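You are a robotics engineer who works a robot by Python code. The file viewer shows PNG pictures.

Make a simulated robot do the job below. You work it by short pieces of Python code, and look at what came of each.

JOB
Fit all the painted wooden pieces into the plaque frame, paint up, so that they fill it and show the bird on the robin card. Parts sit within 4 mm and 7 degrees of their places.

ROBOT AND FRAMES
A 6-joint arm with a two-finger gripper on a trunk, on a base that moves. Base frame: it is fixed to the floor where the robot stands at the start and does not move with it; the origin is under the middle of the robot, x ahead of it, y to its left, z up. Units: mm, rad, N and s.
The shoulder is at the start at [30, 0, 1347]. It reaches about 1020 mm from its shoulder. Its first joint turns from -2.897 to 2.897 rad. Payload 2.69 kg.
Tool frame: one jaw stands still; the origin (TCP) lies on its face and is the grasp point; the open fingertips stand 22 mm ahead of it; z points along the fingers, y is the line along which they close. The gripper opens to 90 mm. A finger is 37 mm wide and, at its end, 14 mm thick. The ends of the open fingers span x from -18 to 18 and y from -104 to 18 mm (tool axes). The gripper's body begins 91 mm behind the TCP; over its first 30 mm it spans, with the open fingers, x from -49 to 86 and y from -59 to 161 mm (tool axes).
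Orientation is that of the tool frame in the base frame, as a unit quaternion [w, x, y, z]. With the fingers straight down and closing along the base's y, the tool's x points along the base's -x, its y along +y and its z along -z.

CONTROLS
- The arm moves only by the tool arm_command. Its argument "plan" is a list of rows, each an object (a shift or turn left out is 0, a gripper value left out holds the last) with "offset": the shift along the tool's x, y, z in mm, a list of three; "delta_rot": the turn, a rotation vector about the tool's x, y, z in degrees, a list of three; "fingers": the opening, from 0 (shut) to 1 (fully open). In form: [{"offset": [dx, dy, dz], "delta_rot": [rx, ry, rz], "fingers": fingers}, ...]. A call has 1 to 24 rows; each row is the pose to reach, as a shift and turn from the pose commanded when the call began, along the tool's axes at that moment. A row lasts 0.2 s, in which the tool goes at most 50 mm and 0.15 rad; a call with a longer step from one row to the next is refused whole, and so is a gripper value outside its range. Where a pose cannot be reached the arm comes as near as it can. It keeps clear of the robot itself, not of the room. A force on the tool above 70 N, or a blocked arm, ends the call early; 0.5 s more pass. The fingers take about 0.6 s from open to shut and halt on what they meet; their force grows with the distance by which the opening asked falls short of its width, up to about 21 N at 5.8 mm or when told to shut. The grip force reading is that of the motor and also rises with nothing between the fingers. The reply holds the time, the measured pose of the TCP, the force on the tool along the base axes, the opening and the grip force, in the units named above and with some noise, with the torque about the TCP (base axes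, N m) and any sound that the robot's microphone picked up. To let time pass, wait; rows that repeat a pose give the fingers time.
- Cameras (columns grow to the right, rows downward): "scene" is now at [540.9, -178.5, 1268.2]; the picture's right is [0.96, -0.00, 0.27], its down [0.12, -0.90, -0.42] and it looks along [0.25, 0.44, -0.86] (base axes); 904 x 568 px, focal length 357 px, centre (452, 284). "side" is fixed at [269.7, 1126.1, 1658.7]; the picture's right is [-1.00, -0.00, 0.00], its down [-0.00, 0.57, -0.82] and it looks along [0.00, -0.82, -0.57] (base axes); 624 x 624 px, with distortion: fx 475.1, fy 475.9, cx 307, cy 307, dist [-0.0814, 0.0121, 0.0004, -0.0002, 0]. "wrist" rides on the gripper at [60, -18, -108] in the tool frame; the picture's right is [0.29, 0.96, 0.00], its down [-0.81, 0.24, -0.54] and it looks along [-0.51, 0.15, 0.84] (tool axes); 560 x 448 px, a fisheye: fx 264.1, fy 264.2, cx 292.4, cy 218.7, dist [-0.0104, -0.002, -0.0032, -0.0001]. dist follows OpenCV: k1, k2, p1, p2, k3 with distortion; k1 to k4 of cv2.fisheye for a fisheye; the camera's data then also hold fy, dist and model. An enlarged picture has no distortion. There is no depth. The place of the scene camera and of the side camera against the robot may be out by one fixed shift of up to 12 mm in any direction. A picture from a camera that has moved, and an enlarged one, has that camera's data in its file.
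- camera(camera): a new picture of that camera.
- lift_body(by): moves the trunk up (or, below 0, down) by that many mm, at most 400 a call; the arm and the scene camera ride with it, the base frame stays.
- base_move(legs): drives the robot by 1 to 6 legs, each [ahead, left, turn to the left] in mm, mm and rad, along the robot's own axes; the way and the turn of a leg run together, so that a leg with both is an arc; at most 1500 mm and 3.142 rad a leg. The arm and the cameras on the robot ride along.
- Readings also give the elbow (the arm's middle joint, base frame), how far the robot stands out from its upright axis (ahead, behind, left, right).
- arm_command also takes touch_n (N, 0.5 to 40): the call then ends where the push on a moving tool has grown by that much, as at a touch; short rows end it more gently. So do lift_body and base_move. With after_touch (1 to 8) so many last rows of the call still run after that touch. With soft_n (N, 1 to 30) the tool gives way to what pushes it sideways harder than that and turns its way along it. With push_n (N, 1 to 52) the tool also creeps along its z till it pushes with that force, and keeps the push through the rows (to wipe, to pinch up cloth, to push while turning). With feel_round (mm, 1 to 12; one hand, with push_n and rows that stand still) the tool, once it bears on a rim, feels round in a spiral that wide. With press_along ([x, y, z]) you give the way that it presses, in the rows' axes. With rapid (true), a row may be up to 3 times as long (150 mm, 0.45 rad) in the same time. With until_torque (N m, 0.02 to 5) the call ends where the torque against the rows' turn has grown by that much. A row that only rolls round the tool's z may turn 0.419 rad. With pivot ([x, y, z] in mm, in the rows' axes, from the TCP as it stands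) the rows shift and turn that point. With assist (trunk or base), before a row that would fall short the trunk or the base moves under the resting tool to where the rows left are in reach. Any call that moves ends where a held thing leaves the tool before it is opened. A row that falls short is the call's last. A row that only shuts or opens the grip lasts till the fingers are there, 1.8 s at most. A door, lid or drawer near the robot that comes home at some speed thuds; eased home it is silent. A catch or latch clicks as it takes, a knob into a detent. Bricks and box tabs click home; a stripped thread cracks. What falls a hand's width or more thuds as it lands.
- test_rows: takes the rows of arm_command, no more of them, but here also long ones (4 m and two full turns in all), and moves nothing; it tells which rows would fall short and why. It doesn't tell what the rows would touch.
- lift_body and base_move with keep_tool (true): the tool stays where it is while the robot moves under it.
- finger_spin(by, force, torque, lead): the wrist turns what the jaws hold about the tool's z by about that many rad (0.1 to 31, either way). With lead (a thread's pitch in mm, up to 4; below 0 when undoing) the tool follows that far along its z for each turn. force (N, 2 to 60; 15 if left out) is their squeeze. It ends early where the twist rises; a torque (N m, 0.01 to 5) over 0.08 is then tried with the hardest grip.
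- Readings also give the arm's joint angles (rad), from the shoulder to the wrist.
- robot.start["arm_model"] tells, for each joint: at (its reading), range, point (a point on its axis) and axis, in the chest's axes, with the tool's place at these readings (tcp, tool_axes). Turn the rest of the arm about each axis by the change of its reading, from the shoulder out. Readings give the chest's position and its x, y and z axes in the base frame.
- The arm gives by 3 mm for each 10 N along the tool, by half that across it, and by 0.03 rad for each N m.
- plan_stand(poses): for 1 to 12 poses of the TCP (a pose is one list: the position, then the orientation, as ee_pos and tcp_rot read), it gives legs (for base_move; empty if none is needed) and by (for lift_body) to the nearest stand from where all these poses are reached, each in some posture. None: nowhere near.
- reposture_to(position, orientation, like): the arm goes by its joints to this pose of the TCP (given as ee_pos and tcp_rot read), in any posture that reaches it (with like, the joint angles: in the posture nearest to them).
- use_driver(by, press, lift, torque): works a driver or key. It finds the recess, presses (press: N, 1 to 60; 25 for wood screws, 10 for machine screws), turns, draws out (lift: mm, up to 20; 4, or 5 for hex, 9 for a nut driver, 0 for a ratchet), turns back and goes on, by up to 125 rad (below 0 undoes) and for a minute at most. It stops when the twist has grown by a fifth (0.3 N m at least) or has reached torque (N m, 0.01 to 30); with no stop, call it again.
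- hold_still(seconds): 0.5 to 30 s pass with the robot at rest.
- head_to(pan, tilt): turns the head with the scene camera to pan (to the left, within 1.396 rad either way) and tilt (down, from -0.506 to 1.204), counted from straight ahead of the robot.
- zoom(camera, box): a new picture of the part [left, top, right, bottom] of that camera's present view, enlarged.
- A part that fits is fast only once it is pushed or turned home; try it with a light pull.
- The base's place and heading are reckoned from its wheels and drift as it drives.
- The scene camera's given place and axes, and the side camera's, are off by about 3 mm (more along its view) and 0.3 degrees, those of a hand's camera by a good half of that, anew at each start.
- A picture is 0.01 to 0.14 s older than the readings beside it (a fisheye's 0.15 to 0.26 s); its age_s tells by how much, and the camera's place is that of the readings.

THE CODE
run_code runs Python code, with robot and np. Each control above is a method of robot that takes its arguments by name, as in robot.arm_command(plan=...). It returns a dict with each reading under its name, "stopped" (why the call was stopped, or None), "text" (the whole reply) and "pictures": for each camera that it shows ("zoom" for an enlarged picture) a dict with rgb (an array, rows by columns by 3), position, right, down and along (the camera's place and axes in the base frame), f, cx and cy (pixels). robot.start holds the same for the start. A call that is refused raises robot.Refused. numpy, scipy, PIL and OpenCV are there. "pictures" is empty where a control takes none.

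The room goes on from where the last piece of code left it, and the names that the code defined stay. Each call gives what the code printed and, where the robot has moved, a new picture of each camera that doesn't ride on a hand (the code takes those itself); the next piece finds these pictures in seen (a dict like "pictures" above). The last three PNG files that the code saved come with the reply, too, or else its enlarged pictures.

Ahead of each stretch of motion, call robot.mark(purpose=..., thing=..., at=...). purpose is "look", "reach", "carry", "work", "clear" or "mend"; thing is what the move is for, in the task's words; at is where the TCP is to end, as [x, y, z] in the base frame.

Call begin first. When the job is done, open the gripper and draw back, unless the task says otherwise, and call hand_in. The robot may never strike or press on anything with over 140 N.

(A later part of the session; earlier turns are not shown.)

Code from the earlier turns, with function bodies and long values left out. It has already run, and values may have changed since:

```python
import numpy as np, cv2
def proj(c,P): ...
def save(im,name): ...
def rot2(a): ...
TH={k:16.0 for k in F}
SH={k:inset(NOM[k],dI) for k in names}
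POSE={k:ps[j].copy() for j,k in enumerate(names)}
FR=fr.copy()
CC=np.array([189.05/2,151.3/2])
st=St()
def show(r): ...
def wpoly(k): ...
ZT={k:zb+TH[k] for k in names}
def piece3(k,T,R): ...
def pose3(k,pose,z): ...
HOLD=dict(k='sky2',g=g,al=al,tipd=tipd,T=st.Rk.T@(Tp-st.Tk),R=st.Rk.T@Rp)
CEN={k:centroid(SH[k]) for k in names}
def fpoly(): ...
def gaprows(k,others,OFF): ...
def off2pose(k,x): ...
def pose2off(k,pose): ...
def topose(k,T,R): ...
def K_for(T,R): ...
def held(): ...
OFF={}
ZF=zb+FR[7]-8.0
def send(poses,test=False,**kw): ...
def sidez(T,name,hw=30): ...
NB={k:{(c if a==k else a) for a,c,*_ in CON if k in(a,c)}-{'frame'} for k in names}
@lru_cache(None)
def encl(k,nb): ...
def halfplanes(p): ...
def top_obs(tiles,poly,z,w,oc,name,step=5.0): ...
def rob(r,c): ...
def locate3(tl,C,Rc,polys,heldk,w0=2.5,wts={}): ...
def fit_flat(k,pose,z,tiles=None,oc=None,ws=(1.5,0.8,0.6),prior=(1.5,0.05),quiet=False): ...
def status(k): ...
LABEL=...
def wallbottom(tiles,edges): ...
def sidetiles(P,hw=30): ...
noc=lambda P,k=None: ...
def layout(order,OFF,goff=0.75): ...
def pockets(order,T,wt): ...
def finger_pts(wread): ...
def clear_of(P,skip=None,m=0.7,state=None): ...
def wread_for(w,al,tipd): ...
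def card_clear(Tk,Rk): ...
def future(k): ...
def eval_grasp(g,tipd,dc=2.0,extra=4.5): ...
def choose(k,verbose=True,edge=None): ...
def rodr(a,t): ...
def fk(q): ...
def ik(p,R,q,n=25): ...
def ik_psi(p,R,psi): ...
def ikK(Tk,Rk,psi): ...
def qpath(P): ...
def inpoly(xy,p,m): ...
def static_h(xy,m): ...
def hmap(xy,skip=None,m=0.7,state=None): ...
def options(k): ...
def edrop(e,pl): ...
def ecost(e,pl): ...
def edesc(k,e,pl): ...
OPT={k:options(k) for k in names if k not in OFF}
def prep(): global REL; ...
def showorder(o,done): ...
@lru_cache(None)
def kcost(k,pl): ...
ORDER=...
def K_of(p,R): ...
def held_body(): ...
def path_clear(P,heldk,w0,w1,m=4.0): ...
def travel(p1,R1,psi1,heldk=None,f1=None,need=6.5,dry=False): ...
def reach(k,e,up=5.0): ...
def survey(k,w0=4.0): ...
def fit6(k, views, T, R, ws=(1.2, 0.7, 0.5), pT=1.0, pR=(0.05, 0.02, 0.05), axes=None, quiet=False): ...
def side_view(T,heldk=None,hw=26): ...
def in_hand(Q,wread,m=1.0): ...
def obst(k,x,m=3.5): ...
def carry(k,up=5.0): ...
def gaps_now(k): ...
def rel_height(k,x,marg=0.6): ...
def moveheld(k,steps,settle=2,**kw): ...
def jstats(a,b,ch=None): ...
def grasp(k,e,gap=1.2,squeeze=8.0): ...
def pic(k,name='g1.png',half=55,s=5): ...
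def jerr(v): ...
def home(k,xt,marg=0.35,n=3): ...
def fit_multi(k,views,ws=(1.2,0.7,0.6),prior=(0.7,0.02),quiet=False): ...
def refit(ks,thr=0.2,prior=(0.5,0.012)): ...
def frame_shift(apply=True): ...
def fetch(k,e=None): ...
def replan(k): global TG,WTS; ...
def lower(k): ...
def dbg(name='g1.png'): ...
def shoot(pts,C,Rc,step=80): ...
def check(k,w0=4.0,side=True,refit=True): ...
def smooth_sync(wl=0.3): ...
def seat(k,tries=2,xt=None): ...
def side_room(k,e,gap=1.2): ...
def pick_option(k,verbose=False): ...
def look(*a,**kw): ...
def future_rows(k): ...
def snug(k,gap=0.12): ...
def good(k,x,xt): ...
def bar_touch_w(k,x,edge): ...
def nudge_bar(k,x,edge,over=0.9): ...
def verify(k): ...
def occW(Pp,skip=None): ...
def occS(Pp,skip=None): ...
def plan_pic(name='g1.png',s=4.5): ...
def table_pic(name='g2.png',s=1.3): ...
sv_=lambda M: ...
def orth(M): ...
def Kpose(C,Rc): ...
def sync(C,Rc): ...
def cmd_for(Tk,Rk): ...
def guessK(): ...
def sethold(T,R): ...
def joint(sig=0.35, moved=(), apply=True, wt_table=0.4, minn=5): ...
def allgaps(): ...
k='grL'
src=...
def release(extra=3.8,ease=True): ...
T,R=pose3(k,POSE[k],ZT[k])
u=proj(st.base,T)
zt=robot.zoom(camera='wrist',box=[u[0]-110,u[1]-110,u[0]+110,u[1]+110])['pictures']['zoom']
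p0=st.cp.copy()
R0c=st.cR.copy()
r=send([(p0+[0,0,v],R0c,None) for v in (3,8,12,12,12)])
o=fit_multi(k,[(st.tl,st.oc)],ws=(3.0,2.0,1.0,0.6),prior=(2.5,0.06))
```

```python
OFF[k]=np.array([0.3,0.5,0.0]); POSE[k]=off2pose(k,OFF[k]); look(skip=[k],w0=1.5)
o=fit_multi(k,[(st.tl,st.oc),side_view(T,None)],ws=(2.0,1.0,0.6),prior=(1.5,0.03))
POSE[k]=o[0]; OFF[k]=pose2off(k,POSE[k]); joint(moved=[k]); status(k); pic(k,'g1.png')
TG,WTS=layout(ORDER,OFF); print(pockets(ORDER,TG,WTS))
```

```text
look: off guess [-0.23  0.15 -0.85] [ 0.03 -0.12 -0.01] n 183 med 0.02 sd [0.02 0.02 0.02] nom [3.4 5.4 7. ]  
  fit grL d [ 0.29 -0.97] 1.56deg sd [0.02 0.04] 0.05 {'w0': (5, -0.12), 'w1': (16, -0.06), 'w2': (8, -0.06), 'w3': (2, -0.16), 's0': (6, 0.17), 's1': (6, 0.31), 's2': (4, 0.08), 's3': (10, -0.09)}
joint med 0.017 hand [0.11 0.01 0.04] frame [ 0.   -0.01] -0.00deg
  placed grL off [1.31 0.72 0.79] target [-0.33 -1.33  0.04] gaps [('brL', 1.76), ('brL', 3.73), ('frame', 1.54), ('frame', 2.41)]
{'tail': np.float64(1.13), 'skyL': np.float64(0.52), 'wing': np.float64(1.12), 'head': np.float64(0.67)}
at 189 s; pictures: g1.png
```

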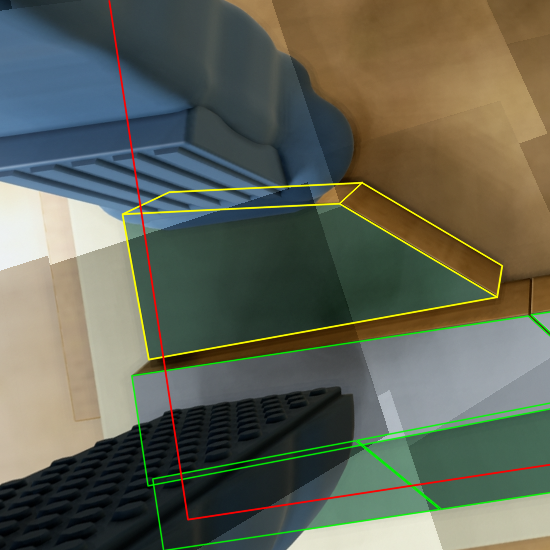

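```python
import itertools
rem=[j for j in ORDER if j not in OFF]; print(rem); done=[j for j in ORDER if j in OFF]
def order_report(o):
    tot=0
    for i,j in enumerate(o):
        pl=frozenset(done+o[:i]); e=min(OPT[j],key=lambda e:ecost(e,pl)); c=ecost(e,pl); tot+=c
        print('  ',edesc(j,e,pl),'cost %.1f'%c,'encl %.2f'%encl(j,frozenset(pl&NB[j])))
    print(' total %.1f'%tot)
for o in (rem,['belly','skyTail','tail','skyBig','skyL','wing','beak','breast','head'],['belly','tail','skyTail','skyBig','skyL','wing','beak','breast','head'],['skyBig','belly','skyTail','tail','skyL','wing','beak','breast','head']):
    print(o); order_report(o)
```

```text
['skyTail', 'tail', 'belly', 'skyBig', 'skyL', 'wing', 'beak', 'breast', 'head']
['skyTail', 'tail', 'belly', 'skyBig', 'skyL', 'wing', 'beak', 'breast', 'head']
   skyTail: e1F vert0 s24 w25.8 xc-2 com-6 marg12 tip5.5 lean19 pick1.2 card78 drop7.9 psi -31>30  cost 9.6 encl 2.00
   tail: e1 side6 s20 w32.1 xc-11 com8 marg3 tip13.5 lean4 pick6.5 card70 drop9.7 psi 257>216  cost 10.6 encl 0.83
   belly: e3F side7 s50 w25.8 xc-11 com0 marg3 tip5.5 lean19 pick7.2 card196 drop1.9 psi 89>182  cost 4.4 encl 2.00
   skyBig: e4 vert0 s22 w54.1 xc-4 com-6 marg10 tip5.5 lean11 pick3.3 card89 drop6.0 psi 100>-40  cost 7.5 encl 1.68
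   skyL: e0F side9 s28 w41.1 xc-11 com0 marg3 tip13.5 lean4 pick2.5 card134 drop5.2 psi 234>279  cost 5.4 encl 0.62
   wing: e1 side10 s28 w32.7 xc-11 com0 marg3 tip7.5 lean12 pick14.1 card177 drop2.2 psi 106>182  cost 3.9 encl 0.97
   beak: e1F vert0 s6 w27.3 xc-5 com-5 marg9 tip5.5 lean18 pick7.4 card73 drop0.1 psi 114>99  cost 3.0 encl 2.00
   breast: e1F side3 s20 w34.9 xc11 com0 marg3 tip17 lean0 pick9.0 card49 drop9.5 psi 91>12  cost 9.7 encl 1.55
   head: e1 vert0 s24 w37.0 xc-1 com1 marg13 tip5.5 lean14 pick10.2 card285 drop8.0 psi 139>189  cost 8.4 encl 0.60
 total 62.5
['belly', 'skyTail', 'tail', 'skyBig', 'skyL', 'wing', 'beak', 'breast', 'head']
   belly: e3F side7 s50 w25.8 xc-11 com0 marg3 tip5.5 lean19 pick7.2 card196 drop1.9 psi 89>182  cost 4.4 encl 2.00
   skyTail: e1F vert0 s24 w25.8 xc-2 com-6 marg12 tip5.5 lean19 pick1.2 card78 drop7.9 psi -31>30  cost 9.6 encl 2.00
   tail: e1 side6 s20 w32.1 xc-11 com8 marg3 tip13.5 lean4 pick6.5 card70 drop9.7 psi 257>216  cost 10.6 encl 0.83
   skyBig: e4 vert0 s22 w54.1 xc-4 com-6 marg10 tip5.5 lean11 pick3.3 card89 drop6.0 psi 100>-40  cost 7.5 encl 1.68
   skyL: e0F side9 s28 w41.1 xc-11 com0 marg3 tip13.5 lean4 pick2.5 card134 drop5.2 psi 234>279  cost 5.4 encl 0.62
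   wing: e1 side10 s28 w32.7 xc-11 com0 marg3 tip7.5 lean12 pick14.1 card177 drop2.2 psi 106>182  cost 3.9 encl 0.97
   beak: e1F vert0 s6 w27.3 xc-5 com-5 marg9 tip5.5 lean18 pick7.4 card73 drop0.1 psi 114>99  cost 3.0 encl 2.00
   breast: e1F side3 s20 w34.9 xc11 com0 marg3 tip17 lean0 pick9.0 card49 drop9.5 psi 91>12  cost 9.7 encl 1.55
   head: e1 vert0 s24 w37.0 xc-1 com1 marg13 tip5.5 lean14 pick10.2 card285 drop8.0 psi 139>189  cost 8.4 encl 0.60
 total 62.5
['belly', 'tail', 'skyTail', 'skyBig', 'skyL', 'wing', 'beak', 'breast', 'head']
   belly: e3F side7 s50 w25.8 xc-11 com0 marg3 tip5.5 lean19 pick7.2 card196 drop1.9 psi 89>182  cost 4.4 encl 2.00
   tail: e1 side6 s18 w32.3 xc-11 com10 marg3 tip11.5 lean7 pick6.7 card70 drop8.0 psi 257>216  cost 8.1 encl 2.00
   skyTail: e1 vert0 s20 w25.8 xc6 com10 marg8 tip9.5 lean12 pick1.8 card83 drop14.4 psi 149>210  cost 26.9 encl 1.79
   skyBig: e4 vert0 s22 w54.1 xc-4 com-6 marg10 tip5.5 lean11 pick3.3 card89 drop6.0 psi 100>-40  cost 7.5 encl 1.68
   skyL: e0F side9 s28 w41.1 xc-11 com0 marg3 tip13.5 lean4 pick2.5 card134 drop5.2 psi 234>279  cost 5.4 encl 0.62
   wing: e1 side10 s28 w32.7 xc-11 com0 marg3 tip7.5 lean12 pick14.1 card177 drop2.2 psi 106>182  cost 3.9 encl 0.97
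   beak: e1F vert0 s6 w27.3 xc-5 com-5 marg9 tip5.5 lean18 pick7.4 card73 drop0.1 psi 114>99  cost 3.0 encl 2.00
   breast: e1F side3 s20 w34.9 xc11 com0 marg3 tip17 lean0 pick9.0 card49 drop9.5 psi 91>12  cost 9.7 encl 1.55
   head: e1 vert0 s24 w37.0 xc-1 com1 marg13 tip5.5 lean14 pick10.2 card285 drop8.0 psi 139>189  cost 8.4 encl 0.60
 total 77.4
['skyBig', 'belly', 'skyTail', 'tail', 'skyL', 'wing', 'beak', 'breast', 'head']
   skyBig: e4 vert0 s22 w54.1 xc-4 com-6 marg10 tip5.5 lean11 pick3.3 card89 drop6.0 psi 100>-40  cost 7.5 encl 2.00
   belly: e3F side7 s50 w25.8 xc-11 com0 marg3 tip5.5 lean19 pick7.2 card196 drop1.9 psi 89>182  cost 4.4 encl 2.00
   skyTail: e1F vert0 s24 w25.8 xc-2 com-6 marg12 tip5.5 lean19 pick1.2 card78 drop7.9 psi -31>30  cost 9.6 encl 2.00
   tail: e1 side6 s20 w32.1 xc-11 com8 marg3 tip13.5 lean4 pick6.5 card70 drop9.7 psi 257>216  cost 10.6 encl 0.83
   skyL: e0F side9 s28 w41.1 xc-11 com0 marg3 tip13.5 lean4 pick2.5 card134 drop5.2 psi 234>279  cost 5.4 encl 0.62
   wing: e1 side10 s28 w32.7 xc-11 com0 marg3 tip7.5 lean12 pick14.1 card177 drop2.2 psi 106>182  cost 3.9 encl 0.97
   beak: e1F vert0 s6 w27.3 xc-5 com-5 marg9 tip5.5 lean18 pick7.4 card73 drop0.1 psi 114>99  cost 3.0 encl 2.00
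   breast: e1F side3 s20 w34.9 xc11 com0 marg3 tip17 lean0 pick9.0 card49 drop9.5 psi 91>12  cost 9.7 encl 1.55
   head: e1 vert0 s24 w37.0 xc-1 com1 marg13 tip5.5 lean14 pick10.2 card285 drop8.0 psi 139>189  cost 8.4 encl 0.60
 total 62.5
at 189 s; pictures: none, as the robot has not moved
```

```python
ORDER=done+['belly','skyTail','tail','skyBig','skyL','wing','beak','breast','head']
release.__defaults__=(4.5,False)
k='belly'; e=pick_option(k,True); print(replan(k)); fetch(k,e); joint(); st.last=gaps_now(k); pic(k,'g2.png',65,4.5)
```

```text
belly: e3F side7 s50 w25.8 xc-11 com0 marg3 tip5.5 lean19 pick7.2 card196 drop1.9 psi 89>182  room 5 cost 4.4
belly: e1 side7 s20 w25.8 xc-11 com-0 marg3 tip5.5 lean19 pick7.2 card198 drop1.9 psi 96>188  room 5 cost 4.4
belly: e3F side7 s48 w25.6 xc-11 com-2 marg3 tip5.5 lean19 pick7.2 card198 drop1.9 psi 89>182  room 5 cost 4.5
belly: e1 side7 s22 w25.5 xc-11 com-2 marg3 tip5.5 lean19 pick7.1 card200 drop1.9 psi 96>188  room 5 cost 4.6
belly: e3F side7 s46 w25.3 xc-11 com-4 marg3 tip5.5 lean19 pick7.1 card199 drop1.9 psi 89>182  room 5 cost 4.6
belly: e1 side7 s24 w25.3 xc-11 com-4 marg3 tip5.5 lean19 pick7.1 card202 drop1.9 psi 96>188  room 5 cost 4.7
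(array([2.25766451, 3.1930008 , 0.26936032]), np.float64(1.97))
travel rows 14 rapid False dpsi -99 zc+8 clear 9.8 card 206 q6min 1.06 lim 0.75
t 193.3 p [614.6, -67.5, 926.6] psi 88.86 tilt [-0.17 18.66] w 29.6 ff 0.2 F [-1.2, -0.6, 0.3] stop None
look: off guess [-0.28 -2.86  0.54] [-0.02  0.62  0.37] n 314 med 0.09 sd [0.02 0.02 0.03] nom [6.3 2.9 7.5] {'fin': (21, 0.22)} 
  flat belly d [-0.16 -0.03] 0.02deg sd [0.04 0.01] 0.03 {0: (8, -0.0), 1: (9, 0.0), 2: (7, 0.0), 3: (14, -0.01), 4: (7, 0.01)}
t 196.2 p [614.5, -64.0, 907.3] psi 88.65 tilt [ 0.68 18.75] w 23.6 ff 20.2 F [-1.7, -0.6, 1.3] stop None
  expected w 24.4
look: off guess [-0.53  2.26  0.92] [ 0.28 -0.18 -0.2 ] n 278 med 0.08 sd [0.02 0.03 0.04] nom [6.3 5.4 7.9] {'fin': (21, 0.21), 'fout': (65, 0.21)} 
  K err [ 0.57  2.42 -0.14] dz 0.92
  flat belly d [0.42 1.63] -1.84deg sd [0.06 0.02] 0.05 {0: (6, -0.09), 1: (1, -0.63), 2: (7, -0.01), 3: (14, -0.02), 4: (7, 0.12)}
  fit6 belly d [ 0.53 -0.58 -0.94] [ 4.9 -0.1 -0.1] sd [0.05 0.03 0.06] [0.1 0.1 0. ] {'w0': (7, 0.0), 'w1': (3, -0.01), 'w2': (7, 0.01), 'w3': (15, 0.01), 'w4': (7, 0.02), 'wb3': (8, -0.04), 'wb4': (1, 0.09), 's0': (6, 0.12), 's2': (7, 0.03), 's3': (7, 0.12), 's4': (3, 0.4)}
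  in K [[-47.4, -17.5, 8.0], [-17.5, 2.1, 16.7], [23.6, -1.3, 15.1], [51.3, -20.5, 6.4], [-12.6, -22.1, 5.8]]
 insert at [2.26 3.19 0.27] clear 1.97 final [2.01 0.54 0.24] hover 21.0
travel rows 15 rapid False dpsi 93 zc+37 clear 12.1 card 199 q6min 1.00 lim 0.64
t 200.5 p [521.3, 119.4, 933.2] psi 183.77 tilt [-23.19  -1.31] w 23.1 ff 19.5 F [0.5, -0.4, 0.2] stop None
look: off guess [ 0.53  2.6  -0.52] [-0.03 -0.39 -0.08] n 195 med 0.04 sd [0.02 0.03 0.01] nom [5.1 7.4 7.7]  
  fit6 belly d [-0.54  1.15  0.27] [2.8 0.2 2.1] sd [0.05 0.04 0.09] [0.2 0.2 0.1] {'w0': (7, 0.01), 'w2': (7, -0.01), 'w3': (15, 0.01), 'w4': (7, 0.02), 'wb3': (8, 0.1), 's0': (8, -0.07), 's3': (7, -0.27), 's4': (7, -0.42)}
 held belly off [-0.63  4.3  -0.88] final [2.01 0.54 0.24] bottom 19.4..21.0 tilt [-3.2  0.1] finger 22.0 [('grL', 3.2), ('grL', 1.19), ('grR', 3.97), ('grR', 3.01), ('brL', 6.76), ('brL', 6.56), ('brR', 6.39), ('brR', 5.42)]
joint med 0.021 hand [ 0.08 -0.24  0.08] frame [ 0. -0.] -0.00deg
    sky3 [-1.11  0.61 -0.04] -> [-0.83  0.62  0.05] sd [0.14 0.1  0.13] n 12 med 0.02
    skyTri [-0.06 -0.04  0.11] -> [0.14 0.05 0.15] sd [0.13 0.06 0.09] n 16 med 0.01
    sun [ 0.4  -0.45 -0.44] -> [ 0.24 -0.3  -0.44] sd [0.11 0.07 0.07] n 33 med 0.02
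    grL [1.31 0.72 0.79] -> [1.47 0.61 0.83] sd [0.09 0.11 0.12] n 20 med 0.01
    brR [-1.   -1.19 -0.04] -> [-0.75 -1.15 -0.02] sd [0.13 0.06 0.04] n 37 med 0.01
    gb3 [ 0.05 -0.66 -0.02] -> [ 0.35 -0.66  0.06] sd [0.13 0.06 0.07] n 22 med 0.03
 held belly off [-0.41  4.32 -0.86] final [2.01 0.54 0.24] bottom 19.5..21.0 tilt [-3.1  0.1] finger 22.1 [('grL', 3.28), ('grL', 1.26), ('grR', 3.83), ('grR', 2.98), ('brL', 6.73), ('brL', 6.51), ('brR', 6.4), ('brR', 5.43)]
at 200 s; pictures: scene, side, g1.png, g2.png
```

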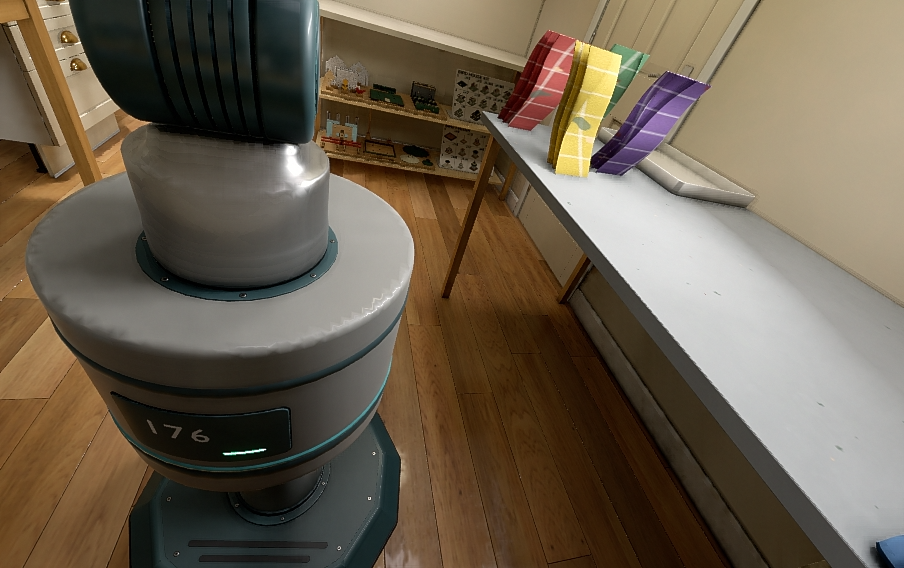

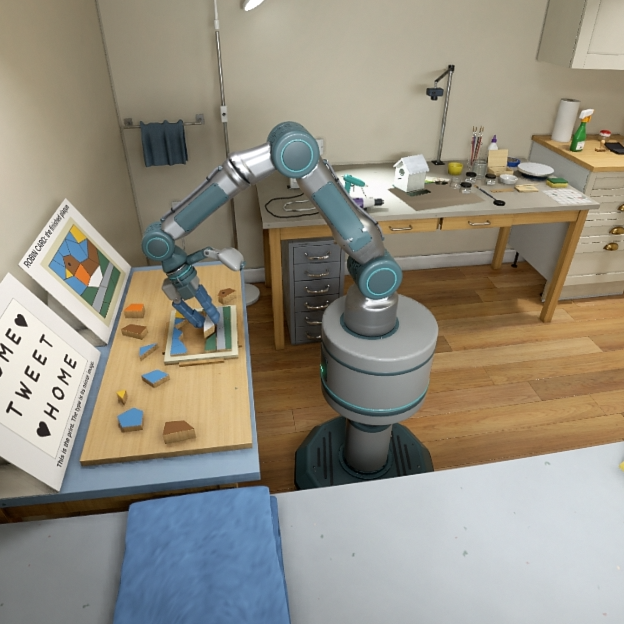

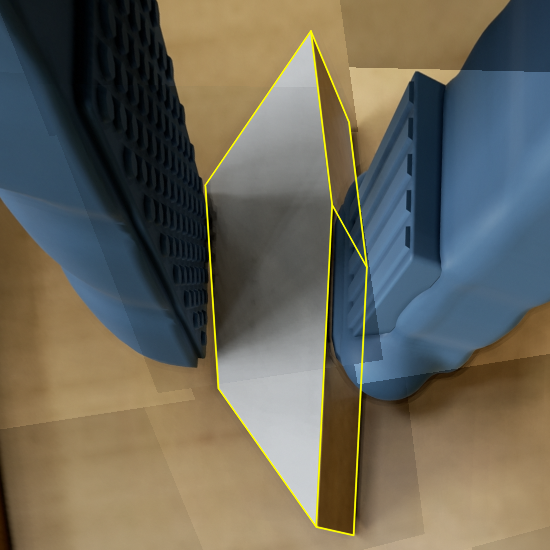

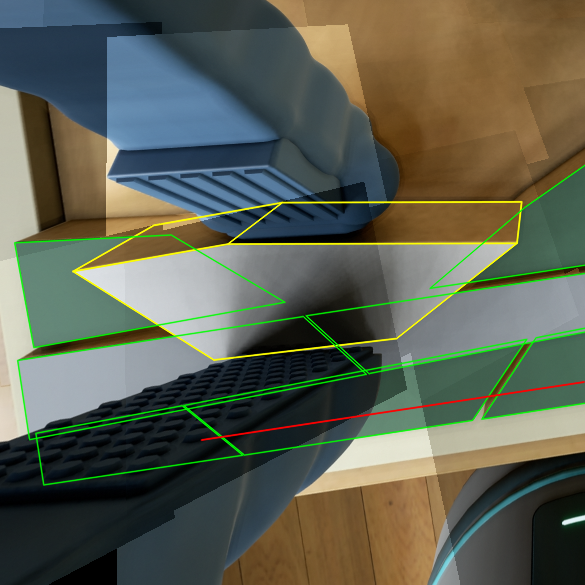

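```python
T,R=held(); T,R,inf=fit6(k,[(st.tl,st.oc,True),side_view(T,k)],T,R,pT=0.6,pR=(0.03,0.015,0.02)); sethold(T,R); HOLD['0']=(HOLD['T'],HOLD['R'])
print(((piece3(k,T,R)-st.Tk)@st.Rk).round(1).tolist()); st.last=gaps_now(k)
x0=st.last[0]; xi=np.array([1.7,4.6,0.1]); A,bb,lab=gaprows(k,set(OFF),OFF); print((A@xi+bb).round(1),[round(rel_height(k,np.array(x)),1) for x in (xi,(0,0,0),(-1.3,-1.5,0),(1.5,-1.6,0))])
```

```text
fit6 belly d [-0.1   0.11  0.28] [ 0.4 -0.4  0.2] sd [0.05 0.04 0.09] [0.2 0.2 0.1] {'w0': (7, 0.01), 'w2': (7, 0.01), 'w3': (15, 0.03), 'w4': (7, 0.0), 'wb3': (8, 0.05), 'wb4': (1, 0.02), 's0': (8, -0.12), 's3': (7, -0.02), 's4': (7, -0.38)}
[[-47.7, -18.1, 7.7], [-18.8, 2.0, 18.0], [22.5, 0.1, 17.1], [51.0, -17.5, 8.1], [-12.8, -21.4, 6.0]]
 held belly off [-0.66  4.39 -1.  ] final [2.01 0.54 0.24] bottom 19.3..20.9 tilt [-3.5 -0.4] finger 22.1 [('grL', 3.37), ('grL', 1.18), ('grR', 3.97), ('grR', 2.97), ('brL', 6.89), ('brL', 6.64), ('brR', 6.52), ('brR', 5.4)]
[3.5 2.6 3.3 3.6 6.4 6.4 6.3 6.4] [0, 0, 0, 0]
at 200 s; pictures: 2940_zoom.png
```

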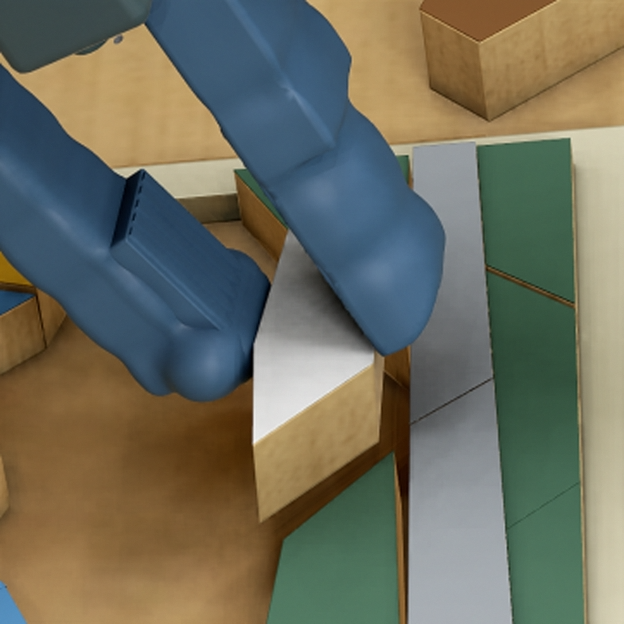

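```python
A_=np.array
steps=[(x0*.4+xi*.6,19.3),(xi,16.5),(xi,11),(xi,5),(A_([1.0,2.6,0.05]),1.8),(A_([-0.5,-0.6,0]),1.2),(A_([-1.2,-1.4,0]),1.1),(A_([-0.6,-1.5,0]),1.1),(A_([1.3,-1.5,0]),1.0)]
moveheld(k,steps); st.last=check(k,w0=2,refit=True); pic(k,'g2.png',65,4.5)
```

```text
t 202.7 p [517.8, 116.5, 914.4] psi 185.69 tilt [-26.21  -2.56] w 23.1 ff 19.4 F [0.6, 0.5, 0.8] stop None
look: off guess [-0.18 -0.4  -0.08] [ 0.11 -0.05  0.05] n 153 med 0.04 sd [0.02 0.02 0.01] nom [5.  6.8 7.9]  
  fit6 belly d [0.11 0.03 0.08] [-0.3 -0.1 -0.1] sd [0.05 0.04 0.07] [0.2 0.1 0.1] {'w0': (7, 0.04), 'w2': (7, 0.05), 'w3': (15, -0.01), 'w4': (7, 0.05), 'wb3': (7, 0.06), 's0': (8, 0.1), 's3': (7, -0.02), 's4': (7, -0.09)}
 held belly off [ 1.68 -1.85  0.07] final [2.01 0.54 0.24] bottom 0.7..1.0 tilt [ 0.3 -0.1] finger 2.1 [('grL', -1.35), ('grL', -2.27), ('grR', -2.12), ('grR', -1.93), ('brL', -0.04), ('brL', -0.04), ('brR', -0.13), ('brR', -0.06)]
at 203 s; pictures: scene, side, g2.png
```

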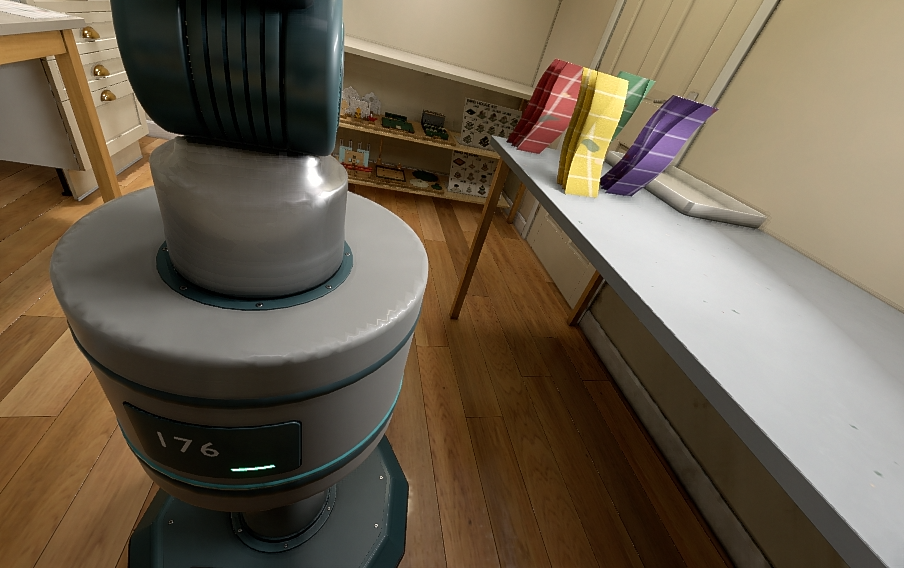

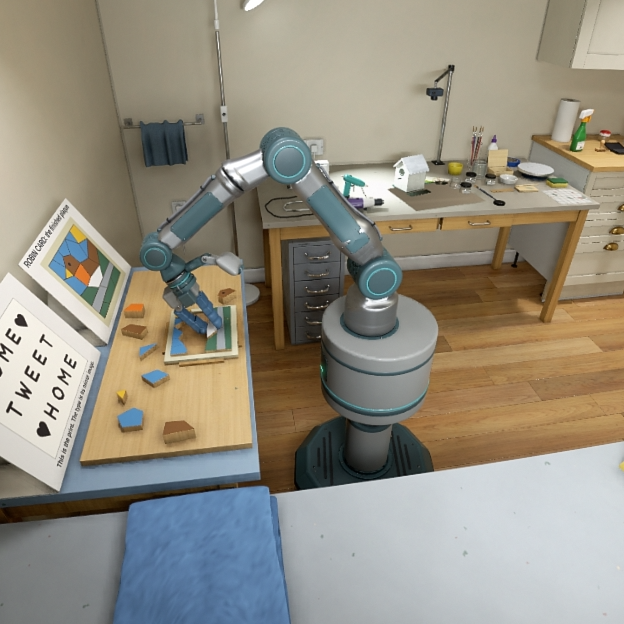

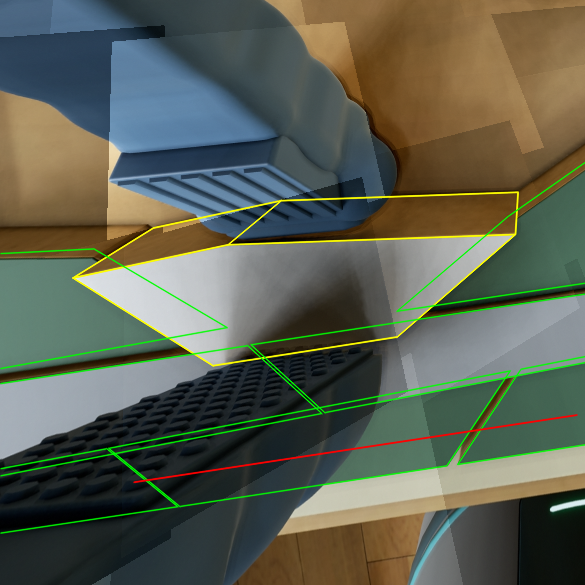

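```python
for j,x in (('grL',(-0.2,-1.4,0.0)),('grR',(0.4,-1.6,0))):
    OFF[j]=np.array(x,float); POSE[j]=off2pose(j,OFF[j])
look(heldk=k,w0=1.5,wts={'grL':0.05,'grR':0.05})
for j in ('grL','grR'):
    T,R=pose3(j,POSE[j],ZT[j]); o=fit_multi(j,[(st.tl,st.oc),side_view(T,k)],ws=(1.5,1.0,0.6),prior=(1.2,0.02)); POSE[j]=o[0]; OFF[j]=pose2off(j,o[0])
joint(moved=['grL','grR']); st.last=gaps_now(k); print(OFF['grL'],OFF['grR']); print({a:b for a,b in allgaps().items() if 'gr' in a}); pic(k,'g2.png',90,4.5)
```

```text
look: off guess [ 0.01  0.   -0.  ] [-0.  0.  0.] n 184 med 0.06 sd [0.02 0.02 0.01] nom [5.  6.8 7.9] {'grL': (24, 0.41)} 
  fit grL d [ 0.4  -0.34] -0.38deg sd [0.02 0.04] 0.07 {'w0': (6, 0.01), 'w1': (13, 0.01), 'w3': (10, 0.04), 's0': (6, -0.29), 's2': (7, -0.2), 's3': (10, -0.24)}
  fit grR d [-0.26  0.23] 0.24deg sd [0.05 0.03] 0.11 {'w1': (5, 0.0), 'w2': (10, -0.0)}
joint med 0.024 hand [-0.11 -0.15  0.02] frame [0. 0.] 0.00deg
    sun [ 0.24 -0.3  -0.44] -> [ 0.4  -0.37 -0.45] sd [0.1  0.08 0.08] n 27 med 0.01
    brR [-0.75 -1.15 -0.02] -> [-0.54 -1.32  0.01] sd [0.12 0.07 0.05] n 36 med 0.04
    gb2 [-1.44 -0.66 -0.01] -> [-1.18 -0.69 -0.07] sd [0.16 0.14 0.18] n 8 med 0.02
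    gb3 [ 0.35 -0.66  0.06] -> [ 0.55 -0.66  0.08] sd [0.11 0.06 0.07] n 22 med 0.02
 held belly off [ 1.8  -1.92  0.07] final [2.01 0.54 0.24] bottom 0.7..1.0 tilt [ 0.2 -0.2] finger 2.1 [('grL', 0.93), ('grL', 1.23), ('grR', 0.03), ('grR', -0.03), ('brL', -0.09), ('brL', -0.09), ('brR', 0.03), ('brR', 0.06)]
[ 0.2928556  -1.1513827  -0.17441351] [ 0.26674574 -1.9434627   0.11953489]
{'grL-brL': [1.04, 0.48], 'grL-frame': [1.08, 1.0], 'grR-brR': [-0.21, 0.06], 'grR-frame': [0.49, 0.58]}
at 203 s; pictures: g2.png
```

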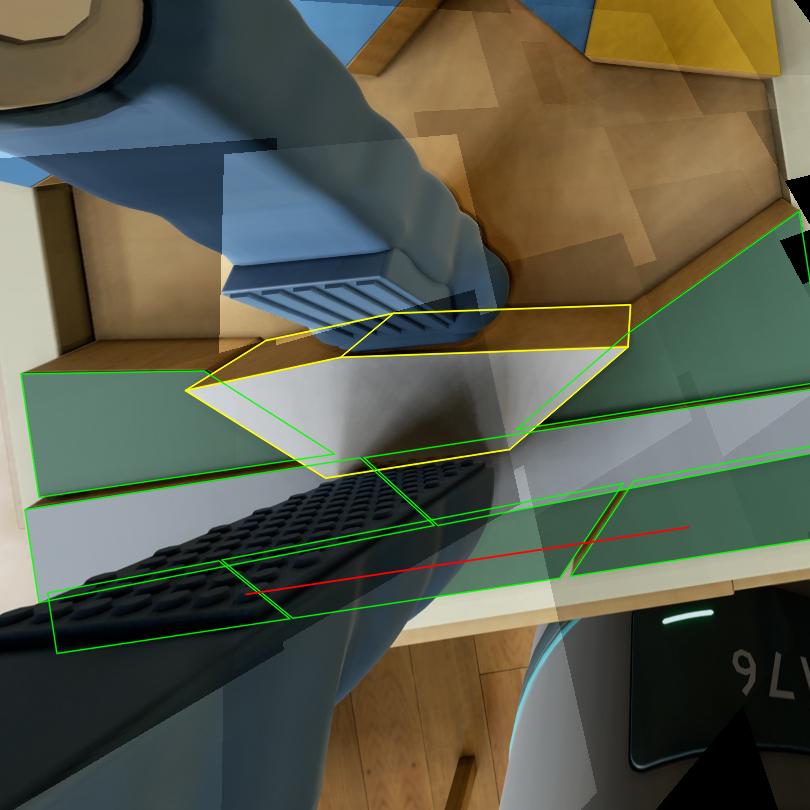

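```python
x0=st.last[0]; xt=A_([-1.1,-1.8,0.03])
moveheld(k,[(x0*.55+xt*.45,0.8),(x0*.1+xt*.9,0.7),(xt,0.6)]); st.last=check(k,w0=1.5,refit=False)
o=fit_multi('grL',[(st.tl,st.oc)],ws=(1.5,1.0,0.6),prior=(1.2,0.02)); POSE['grL']=o[0]; OFF['grL']=pose2off('grL',o[0]); joint(moved=['grL']); st.last=gaps_now(k)
print({a:b for a,b in allgaps().items() if 'gr' in a})
if st.last[1].max()<2.5: print(release()); pic(k,'g3.png',90,4.5)
TG,WTS=layout(ORDER,OFF); print(pockets(ORDER,TG,WTS))
```

```text
t 203.8 p [517.4, 118.8, 913.4] psi 185.69 tilt [-26.21  -2.56] w 23.1 ff 20.1 F [-0.8, 0.7, -0.8] stop None
look: off guess [ 0.43 -0.69 -0.4 ] [0.08 0.27 0.05] n 186 med 0.05 sd [0.02 0.02 0.01] nom [3.3 6.2 7.8]  
 held belly off [-0.43 -1.65  0.06] final [2.01 0.54 0.24] bottom 0.1..0.3 tilt [ 0.3 -0.1] finger 1.4 [('grL', -0.3), ('grL', -0.02), ('grR', 1.44), ('grR', 1.37), ('brL', 0.2), ('brL', 0.19), ('brR', 0.31), ('brR', 0.32)]
  fit grL d [-0.18  0.28] -0.07deg sd [0.02 0.04] 0.07 {'w0': (6, 0.03), 'w1': (13, 0.0), 'w3': (9, 0.02)}
joint med 0.021 hand [-0.07 -0.09  0.02] frame [ 0. -0.] 0.00deg
    grR [ 0.27 -1.94  0.12] -> [ 0.63 -1.97  0.09] sd [0.09 0.1  0.09] n 15 med 0.00
 held belly off [-0.37 -1.7   0.07] final [2.01 0.54 0.24] bottom 0.1..0.3 tilt [ 0.2 -0.1] finger 1.4 [('grL', 0.08), ('grL', 0.4), ('grR', 1.53), ('grR', 1.51), ('brL', 0.14), ('brL', 0.14), ('brR', 0.25), ('brR', 0.27)]
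{'grL-brL': [0.8, 0.21], 'grL-frame': [0.77, 0.66], 'grR-brR': [-0.19, -0.01], 'grR-frame': [0.14, 0.19]}
t 205.2 p [517.6, 118.9, 913.3] psi 185.67 tilt [-26.27  -2.64] w 26.8 ff 0.1 F [0.4, 1.3, -0.1] stop None
look: off guess [ 1.15  0.28 -0.29] [0.02 0.14 0.02] n 183 med 0.02 sd [0.03 0.02 0.01] nom [4.9 6.4 7.8]  
  fit belly d [1.76 0.23] -1.21deg sd [0.02 0.05] 0.04 {'w0': (8, 0.05), 'w1': (1, -0.0), 'w2': (7, 0.05), 'w3': (14, 0.02), 'w4': (7, 0.05)}
joint med 0.024 hand [-0.03  0.03 -0.03] frame [-0. -0.] -0.00deg
  placed belly off [-0.34  0.06 -0.56] target [2.01 0.54 0.24] gaps [('grL', 2.33), ('grL', 1.87), ('grR', 2.72), ('grR', 2.0), ('brL', 2.31), ('brL', 2.15), ('brR', 2.24), ('brR', 1.57)]
  shift on release [ 0.04  1.76 -0.64]
  lie: dz -0.07 tilt [ 0.3 -0.1] med 0.03 n 59
True
{'tail': np.float64(1.8), 'skyL': np.float64(1.11), 'wing': np.float64(1.25), 'head': np.float64(0.65)}
at 205 s; pictures: scene, side, g3.png
```

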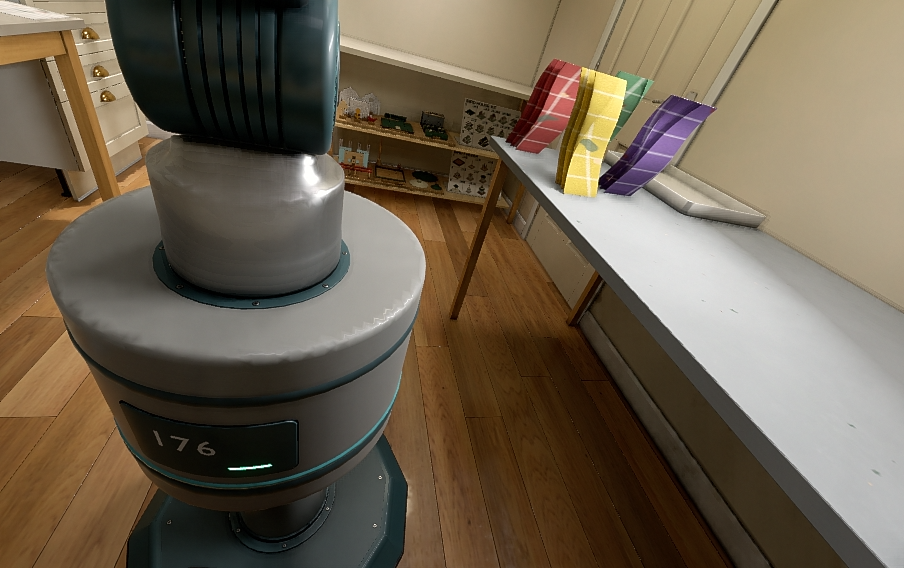

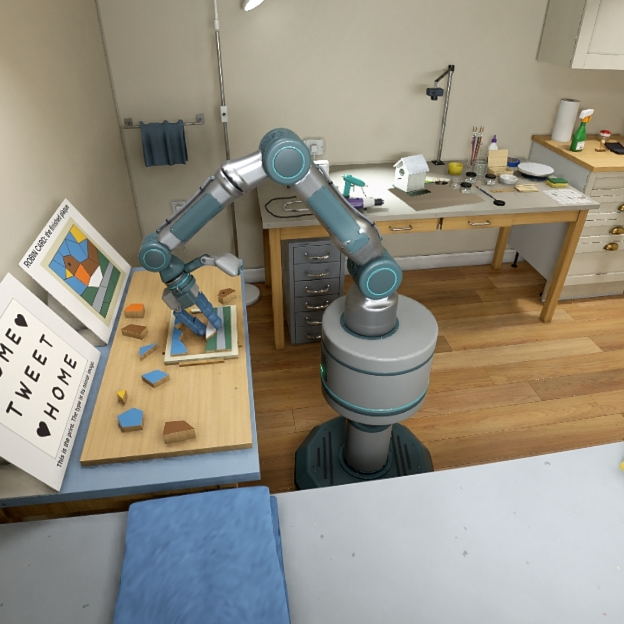

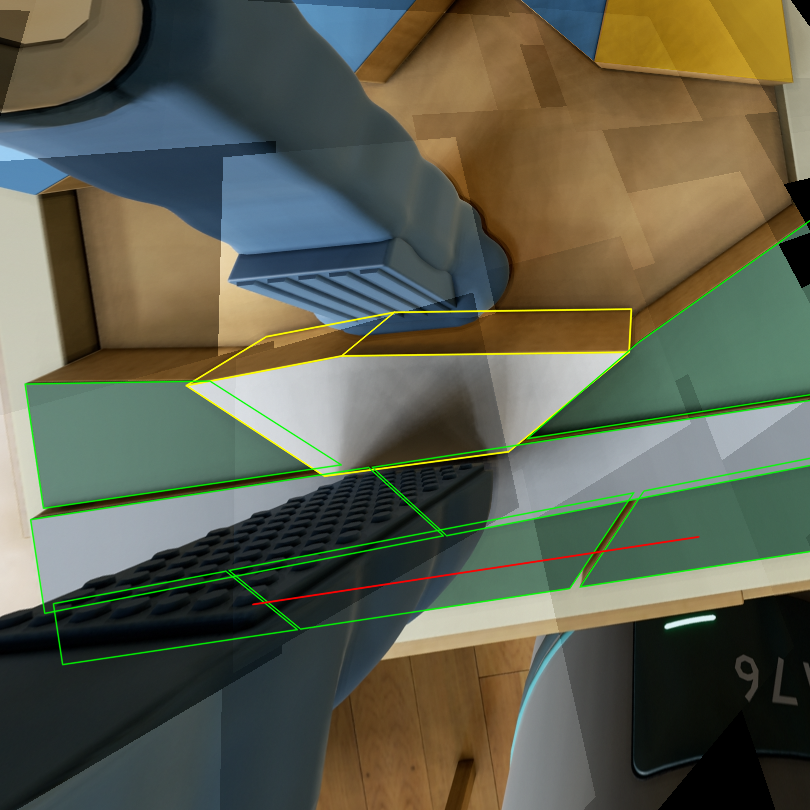

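```python
grasp.__defaults__=(1.2,3.2)
k='skyTail'; e=pick_option(k,True); print(replan(k),TG[k],snug(k),e['dr'])
reach(k,e); survey(k); grasp(k,e); pic(k,'g1.png')
```

```text
skyTail: e1F vert0 s24 w25.8 xc-2 com-6 marg12 tip5.5 lean19 pick1.2 card78 drop7.9 psi -31>30  room 3.5 cost 10.0
skyTail: e1F vert0 s22 w25.8 xc-4 com-8 marg10 tip5.5 lean19 pick1.2 card77 drop7.9 psi -31>30  room 4.5 cost 10.3
skyTail: e1F vert0 s20 w25.8 xc-6 com-10 marg8 tip5.5 lean19 pick1.2 card76 drop7.9 psi -31>30  room 5 cost 10.7
skyTail: e1F vert0 s26 w25.8 xc0 com-4 marg14 tip7.5 lean16 pick1.5 card78 drop9.9 psi -31>30  room 2.0 cost 12.9
(array([-0.72872478, -1.53104584, -0.32472888]), np.float64(1.97)) [-0.36577102 -0.05551179 -0.11883262] [-0.1622078   0.15815498 -0.25615599] {'': np.float64(-1.1273873621147459), 'skyBig': np.float64(5.930735879604299), 'skyTri': np.float64(4.507451236115003), 'sun': np.float64(7.930735879604299), 'tail': np.float64(18.872612637885254), 'grR': np.float64(0.806278000731254)}
travel rows 19 rapid True dpsi -217 zc+22 clear 8.8 card 88 q6min 0.50 lim 0.25
t 209.6 p [689.4, 198.2, 921.6] psi -31.07 tilt [15.92 -9.82] w 29.0 ff 0.0 F [0.2, -0.5, -0.7] stop None
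look: off guess [-2.89  1.27  1.46] [-0.26  0.16  0.1 ] n 144 med 0.06 sd [0.02 0.02 0.03] nom [2.7 3.3 7. ]  
  flat skyTail d [0.13 0.1 ] -0.03deg sd [0.03 0.03] 0.07 {0: (8, 0.09), 1: (14, 0.05), 2: (10, 0.06)}
t 211.8 p [693.4, 196.3, 899.0] psi -31.23 tilt [16.01 -9.53] w 24.7 ff 13.0 F [-0.1, 0.6, 0.6] stop None
  expected w 24.4
look: off guess [ 0.29 -0.54 -0.79] [ 0.17 -0.11  0.08] n 107 med 0.07 sd [0.02 0.03 0.03] nom [3.2 1.6 7.6]  
  K err [-0.32  0.24  0.92] dz -0.79
  flat skyTail d [ 0.05 -0.75] -0.03deg sd [0.02 0.04] 0.07 {0: (7, 0.01), 1: (14, 0.02), 2: (9, 0.05)}
  fit6 skyTail d [ 0.17 -0.25 -0.48] [ 2.1 -0.5  0.2] sd [0.09 0.07 0.18] [0.3 0.3 0.1] {'w0': (7, 0.01), 'w1': (14, 0.03), 'w2': (9, 0.01), 'wb1': (2, 0.09), 's0': (6, -0.1), 's1': (1, -0.07), 's2': (1, -0.03)}
  in K [[-0.4, 1.7, 14.5], [25.3, -22.4, 5.6], [-37.8, -22.5, 4.7]]
at 212 s; pictures: scene, side, g1.png
```

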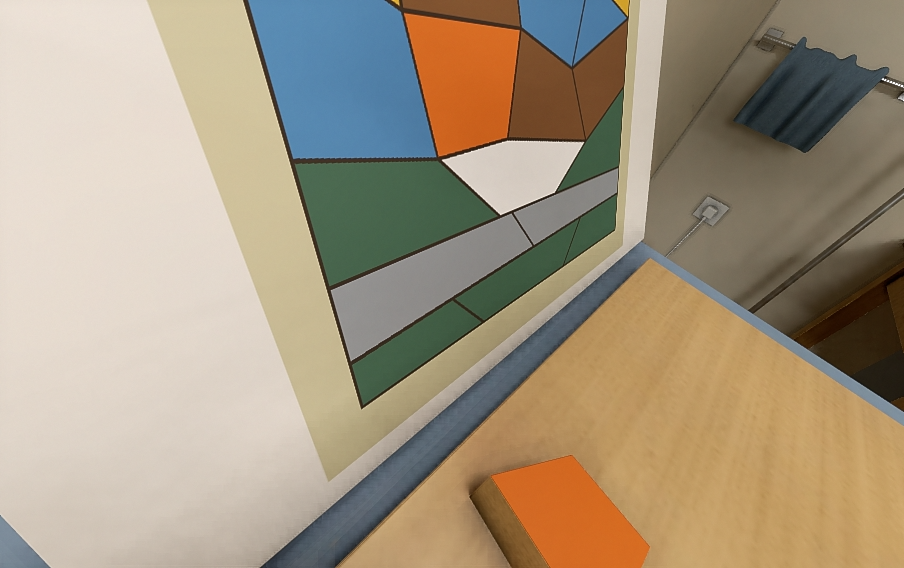

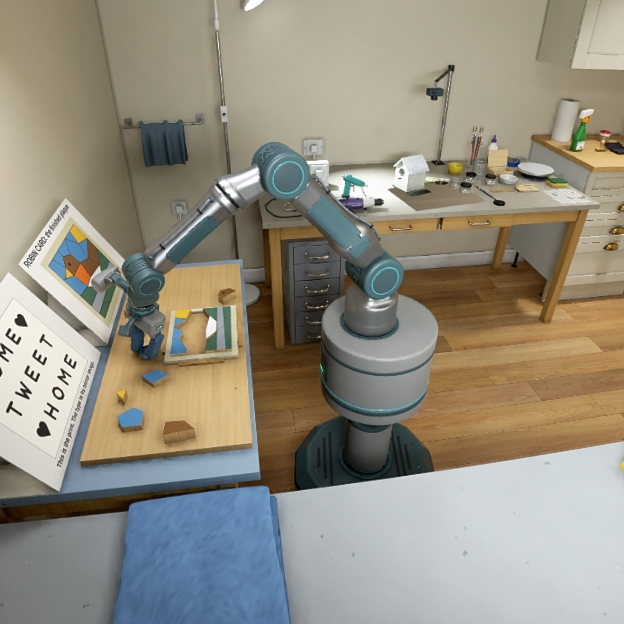

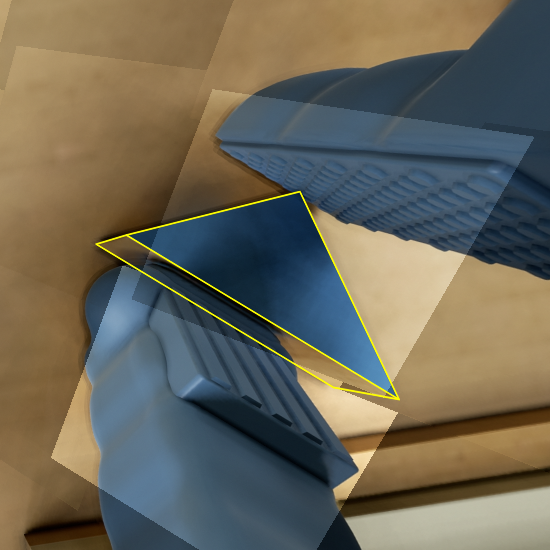

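```python
carry(k); st.last=check(k); joint(); st.last=gaps_now(k); pic(k,'g2.png'); print([round(rel_height(k,x),1) for x in (HOLD['xi'],snug(k))])
```

```text
insert at [-0.73 -1.53 -0.32] clear 1.97 final [-0.37 -0.06 -0.12] hover 23.0
travel rows 10 rapid False dpsi 61 zc+33 clear 8.7 card 81 q6min 0.49 lim 0.22
t 214.6 p [593.5, 75.3, 928.0] psi 28.47 tilt [17.48 10.46] w 24.7 ff 12.7 F [-0.2, -0.3, -0.2] stop None
look: off guess [ 1.24 -1.75  0.13] [ 0.16  0.17 -0.65] n 251 med 0.08 sd [0.02 0.03 0.03] nom [4.2 4.  8.2] {'skyTL': (21, 0.3)} 
  fit6 skyTail d [ 0.18 -0.1  -0.25] [-0.2  0.3 -0.1] sd [0.05 0.03 0.07] [0.2 0.2 0.1] {'w0': (7, 0.01), 'w1': (14, 0.0), 'w2': (9, 0.01), 'wb1': (2, -0.17), 's0': (5, 0.03), 's1': (14, 0.06)}
 held skyTail off [ 0.77 -0.86 -0.59] final [-0.37 -0.06 -0.12] bottom 23.1..23.6 tilt [ 0.2 -0.5] finger 9.7 [('sun', 1.04), ('sun', 1.25)]
joint med 0.028 hand [ 0.34 -0.04 -0.04] frame [0.24 0.06] 0.03deg
    skyTL [-0.71  0.31  0.11] -> [-0.27  0.26  0.05] sd [0.06 0.08 0.1 ] n 27 med 0.06
    sky2 [-0.87 -0.13  0.16] -> [-0.62 -0.05  0.15] sd [0.07 0.06 0.1 ] n 23 med 0.02
    belly [-0.34  0.06 -0.56] -> [-0.13  0.11 -0.59] sd [0.12 0.07 0.04] n 32 med 0.01
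    brL [-0.61 -1.31  0.06] -> [-0.31 -1.37  0.03] sd [0.12 0.12 0.1 ] n 13 med 0.01
 held skyTail off [ 0.87 -0.83 -0.6 ] final [-0.37 -0.06 -0.12] bottom 23.0..23.6 tilt [ 0.2 -0.5] finger 9.7 [('sun', 0.95), ('sun', 1.2)]
[np.float64(14.1), np.float64(9.1)]
at 215 s; pictures: scene, side, g2.png
```

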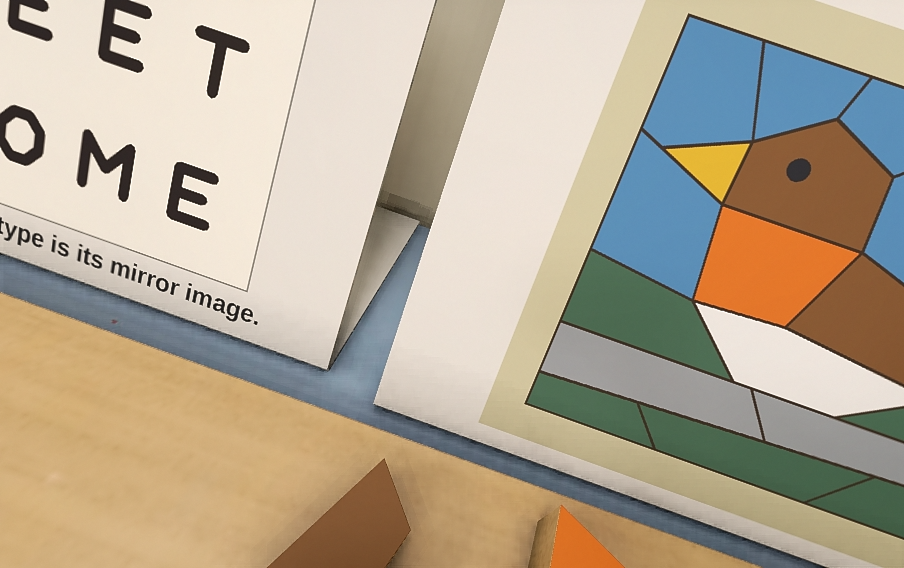

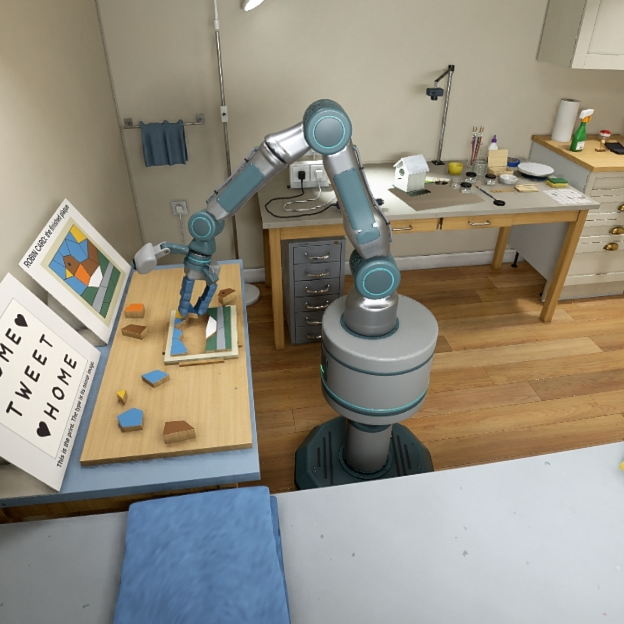

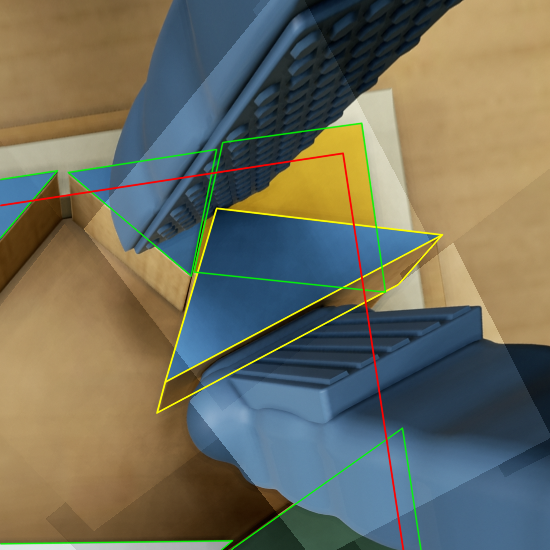

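```python
def clear_by(k,x,h=0,ws=None,m=0.5):
    Tk,Rk=K_for(*pose3(k,off2pose(k,A_(x,float)),ZF+TH[k]+h)); out={}
    for w in (ws or (st.w,st.w+4.0)):
        for nm,Pp in zip(('F','B'),finger_pts(w)):
            P=Tk+Pp@Rk.T; d={'static':(P[:,2]-static_h(P[:,:2],m)).min()}
            for j in OFF:
                i=inpoly(P[:,:2],wpoly(j),m)
                if i.any(): d[j]=P[i,2].min()-ZT[j]
            for j,v in d.items():
                if v<2.5: out[nm+j+('' if nm=='F' else '%.0f'%w)]=round(float(v),1)
    return out
def wall_gap(k,x):
    p=(SH[k]-CEN[k])@rot2(x[2]/30).T+CEN[k]+A_(x[:2])-CC; return (FR[3:5]/2-np.abs(p)).min(0).round(2)
for x in ((-0.7,-1.5,-0.3),(0,-1.0,-0.3),(0,-0.5,-0.2),(0,0.3,-0.1),(0,0.9,0),(0.5,0.9,0)):
    print(x,clear_by(k,x),wall_gap(k,x),(gaprows(k,set(OFF),OFF)[0]@x+gaprows(k,set(OFF),OFF)[1]).round(2))
print(OFF['sun'],OFF['skyTri'])
```

```text
(-0.7, -1.5, -0.3) {'FskyTri': -4.8, 'Fsun': -8.5, 'Bstatic25': 0.9, 'BgrR25': -2.8, 'Bstatic29': -0.9, 'BgrR29': -3.6} [ 1.9  32.51] [2.11 1.9 ]
(0, -1.0, -0.3) {'FskyTri': -4.8, 'Fsun': -8.5, 'Bstatic25': 0.9, 'BgrR25': -2.8, 'Bstatic29': -0.9, 'BgrR29': -3.6} [ 1.2  32.01] [1.45 1.25]
(0, -0.5, -0.2) {'FskyTri': -4.8, 'Fsun': -8.5, 'Bstatic25': 0.9, 'BgrR25': -2.8, 'Bstatic29': -0.9, 'BgrR29': -3.6} [ 1.21 31.55] [1.01 0.66]
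(0, 0.3, -0.1) {'FskyTri': -4.8, 'Fsun': -8.5, 'Bstatic25': 0.9, 'BgrR25': -2.8, 'Bstatic29': -0.9, 'BgrR29': -3.6} [ 1.23 30.78] [ 0.28 -0.23]
(0, 0.9, 0) {'FskyTri': -4.8, 'Fsun': -8.5, 'Bstatic25': 0.9, 'BgrR25': -2.8, 'Bstatic29': -0.9, 'BgrR29': -3.6} [ 1.24 30.21] [-0.26 -0.92]
(0.5, 0.9, 0) {'FskyTri': -4.8, 'Fsun': -8.5, 'Bstatic25': 0.9, 'BgrR25': -2.8, 'Bstatic29': -0.9, 'BgrR29': -3.6} [ 0.74 30.21] [-0.38 -1.04]
[ 0.32842647 -0.40569897 -0.43515506] [ 0.24810784 -0.02550531  0.13815279]
at 215 s; pictures: none, as the robot has not moved
```

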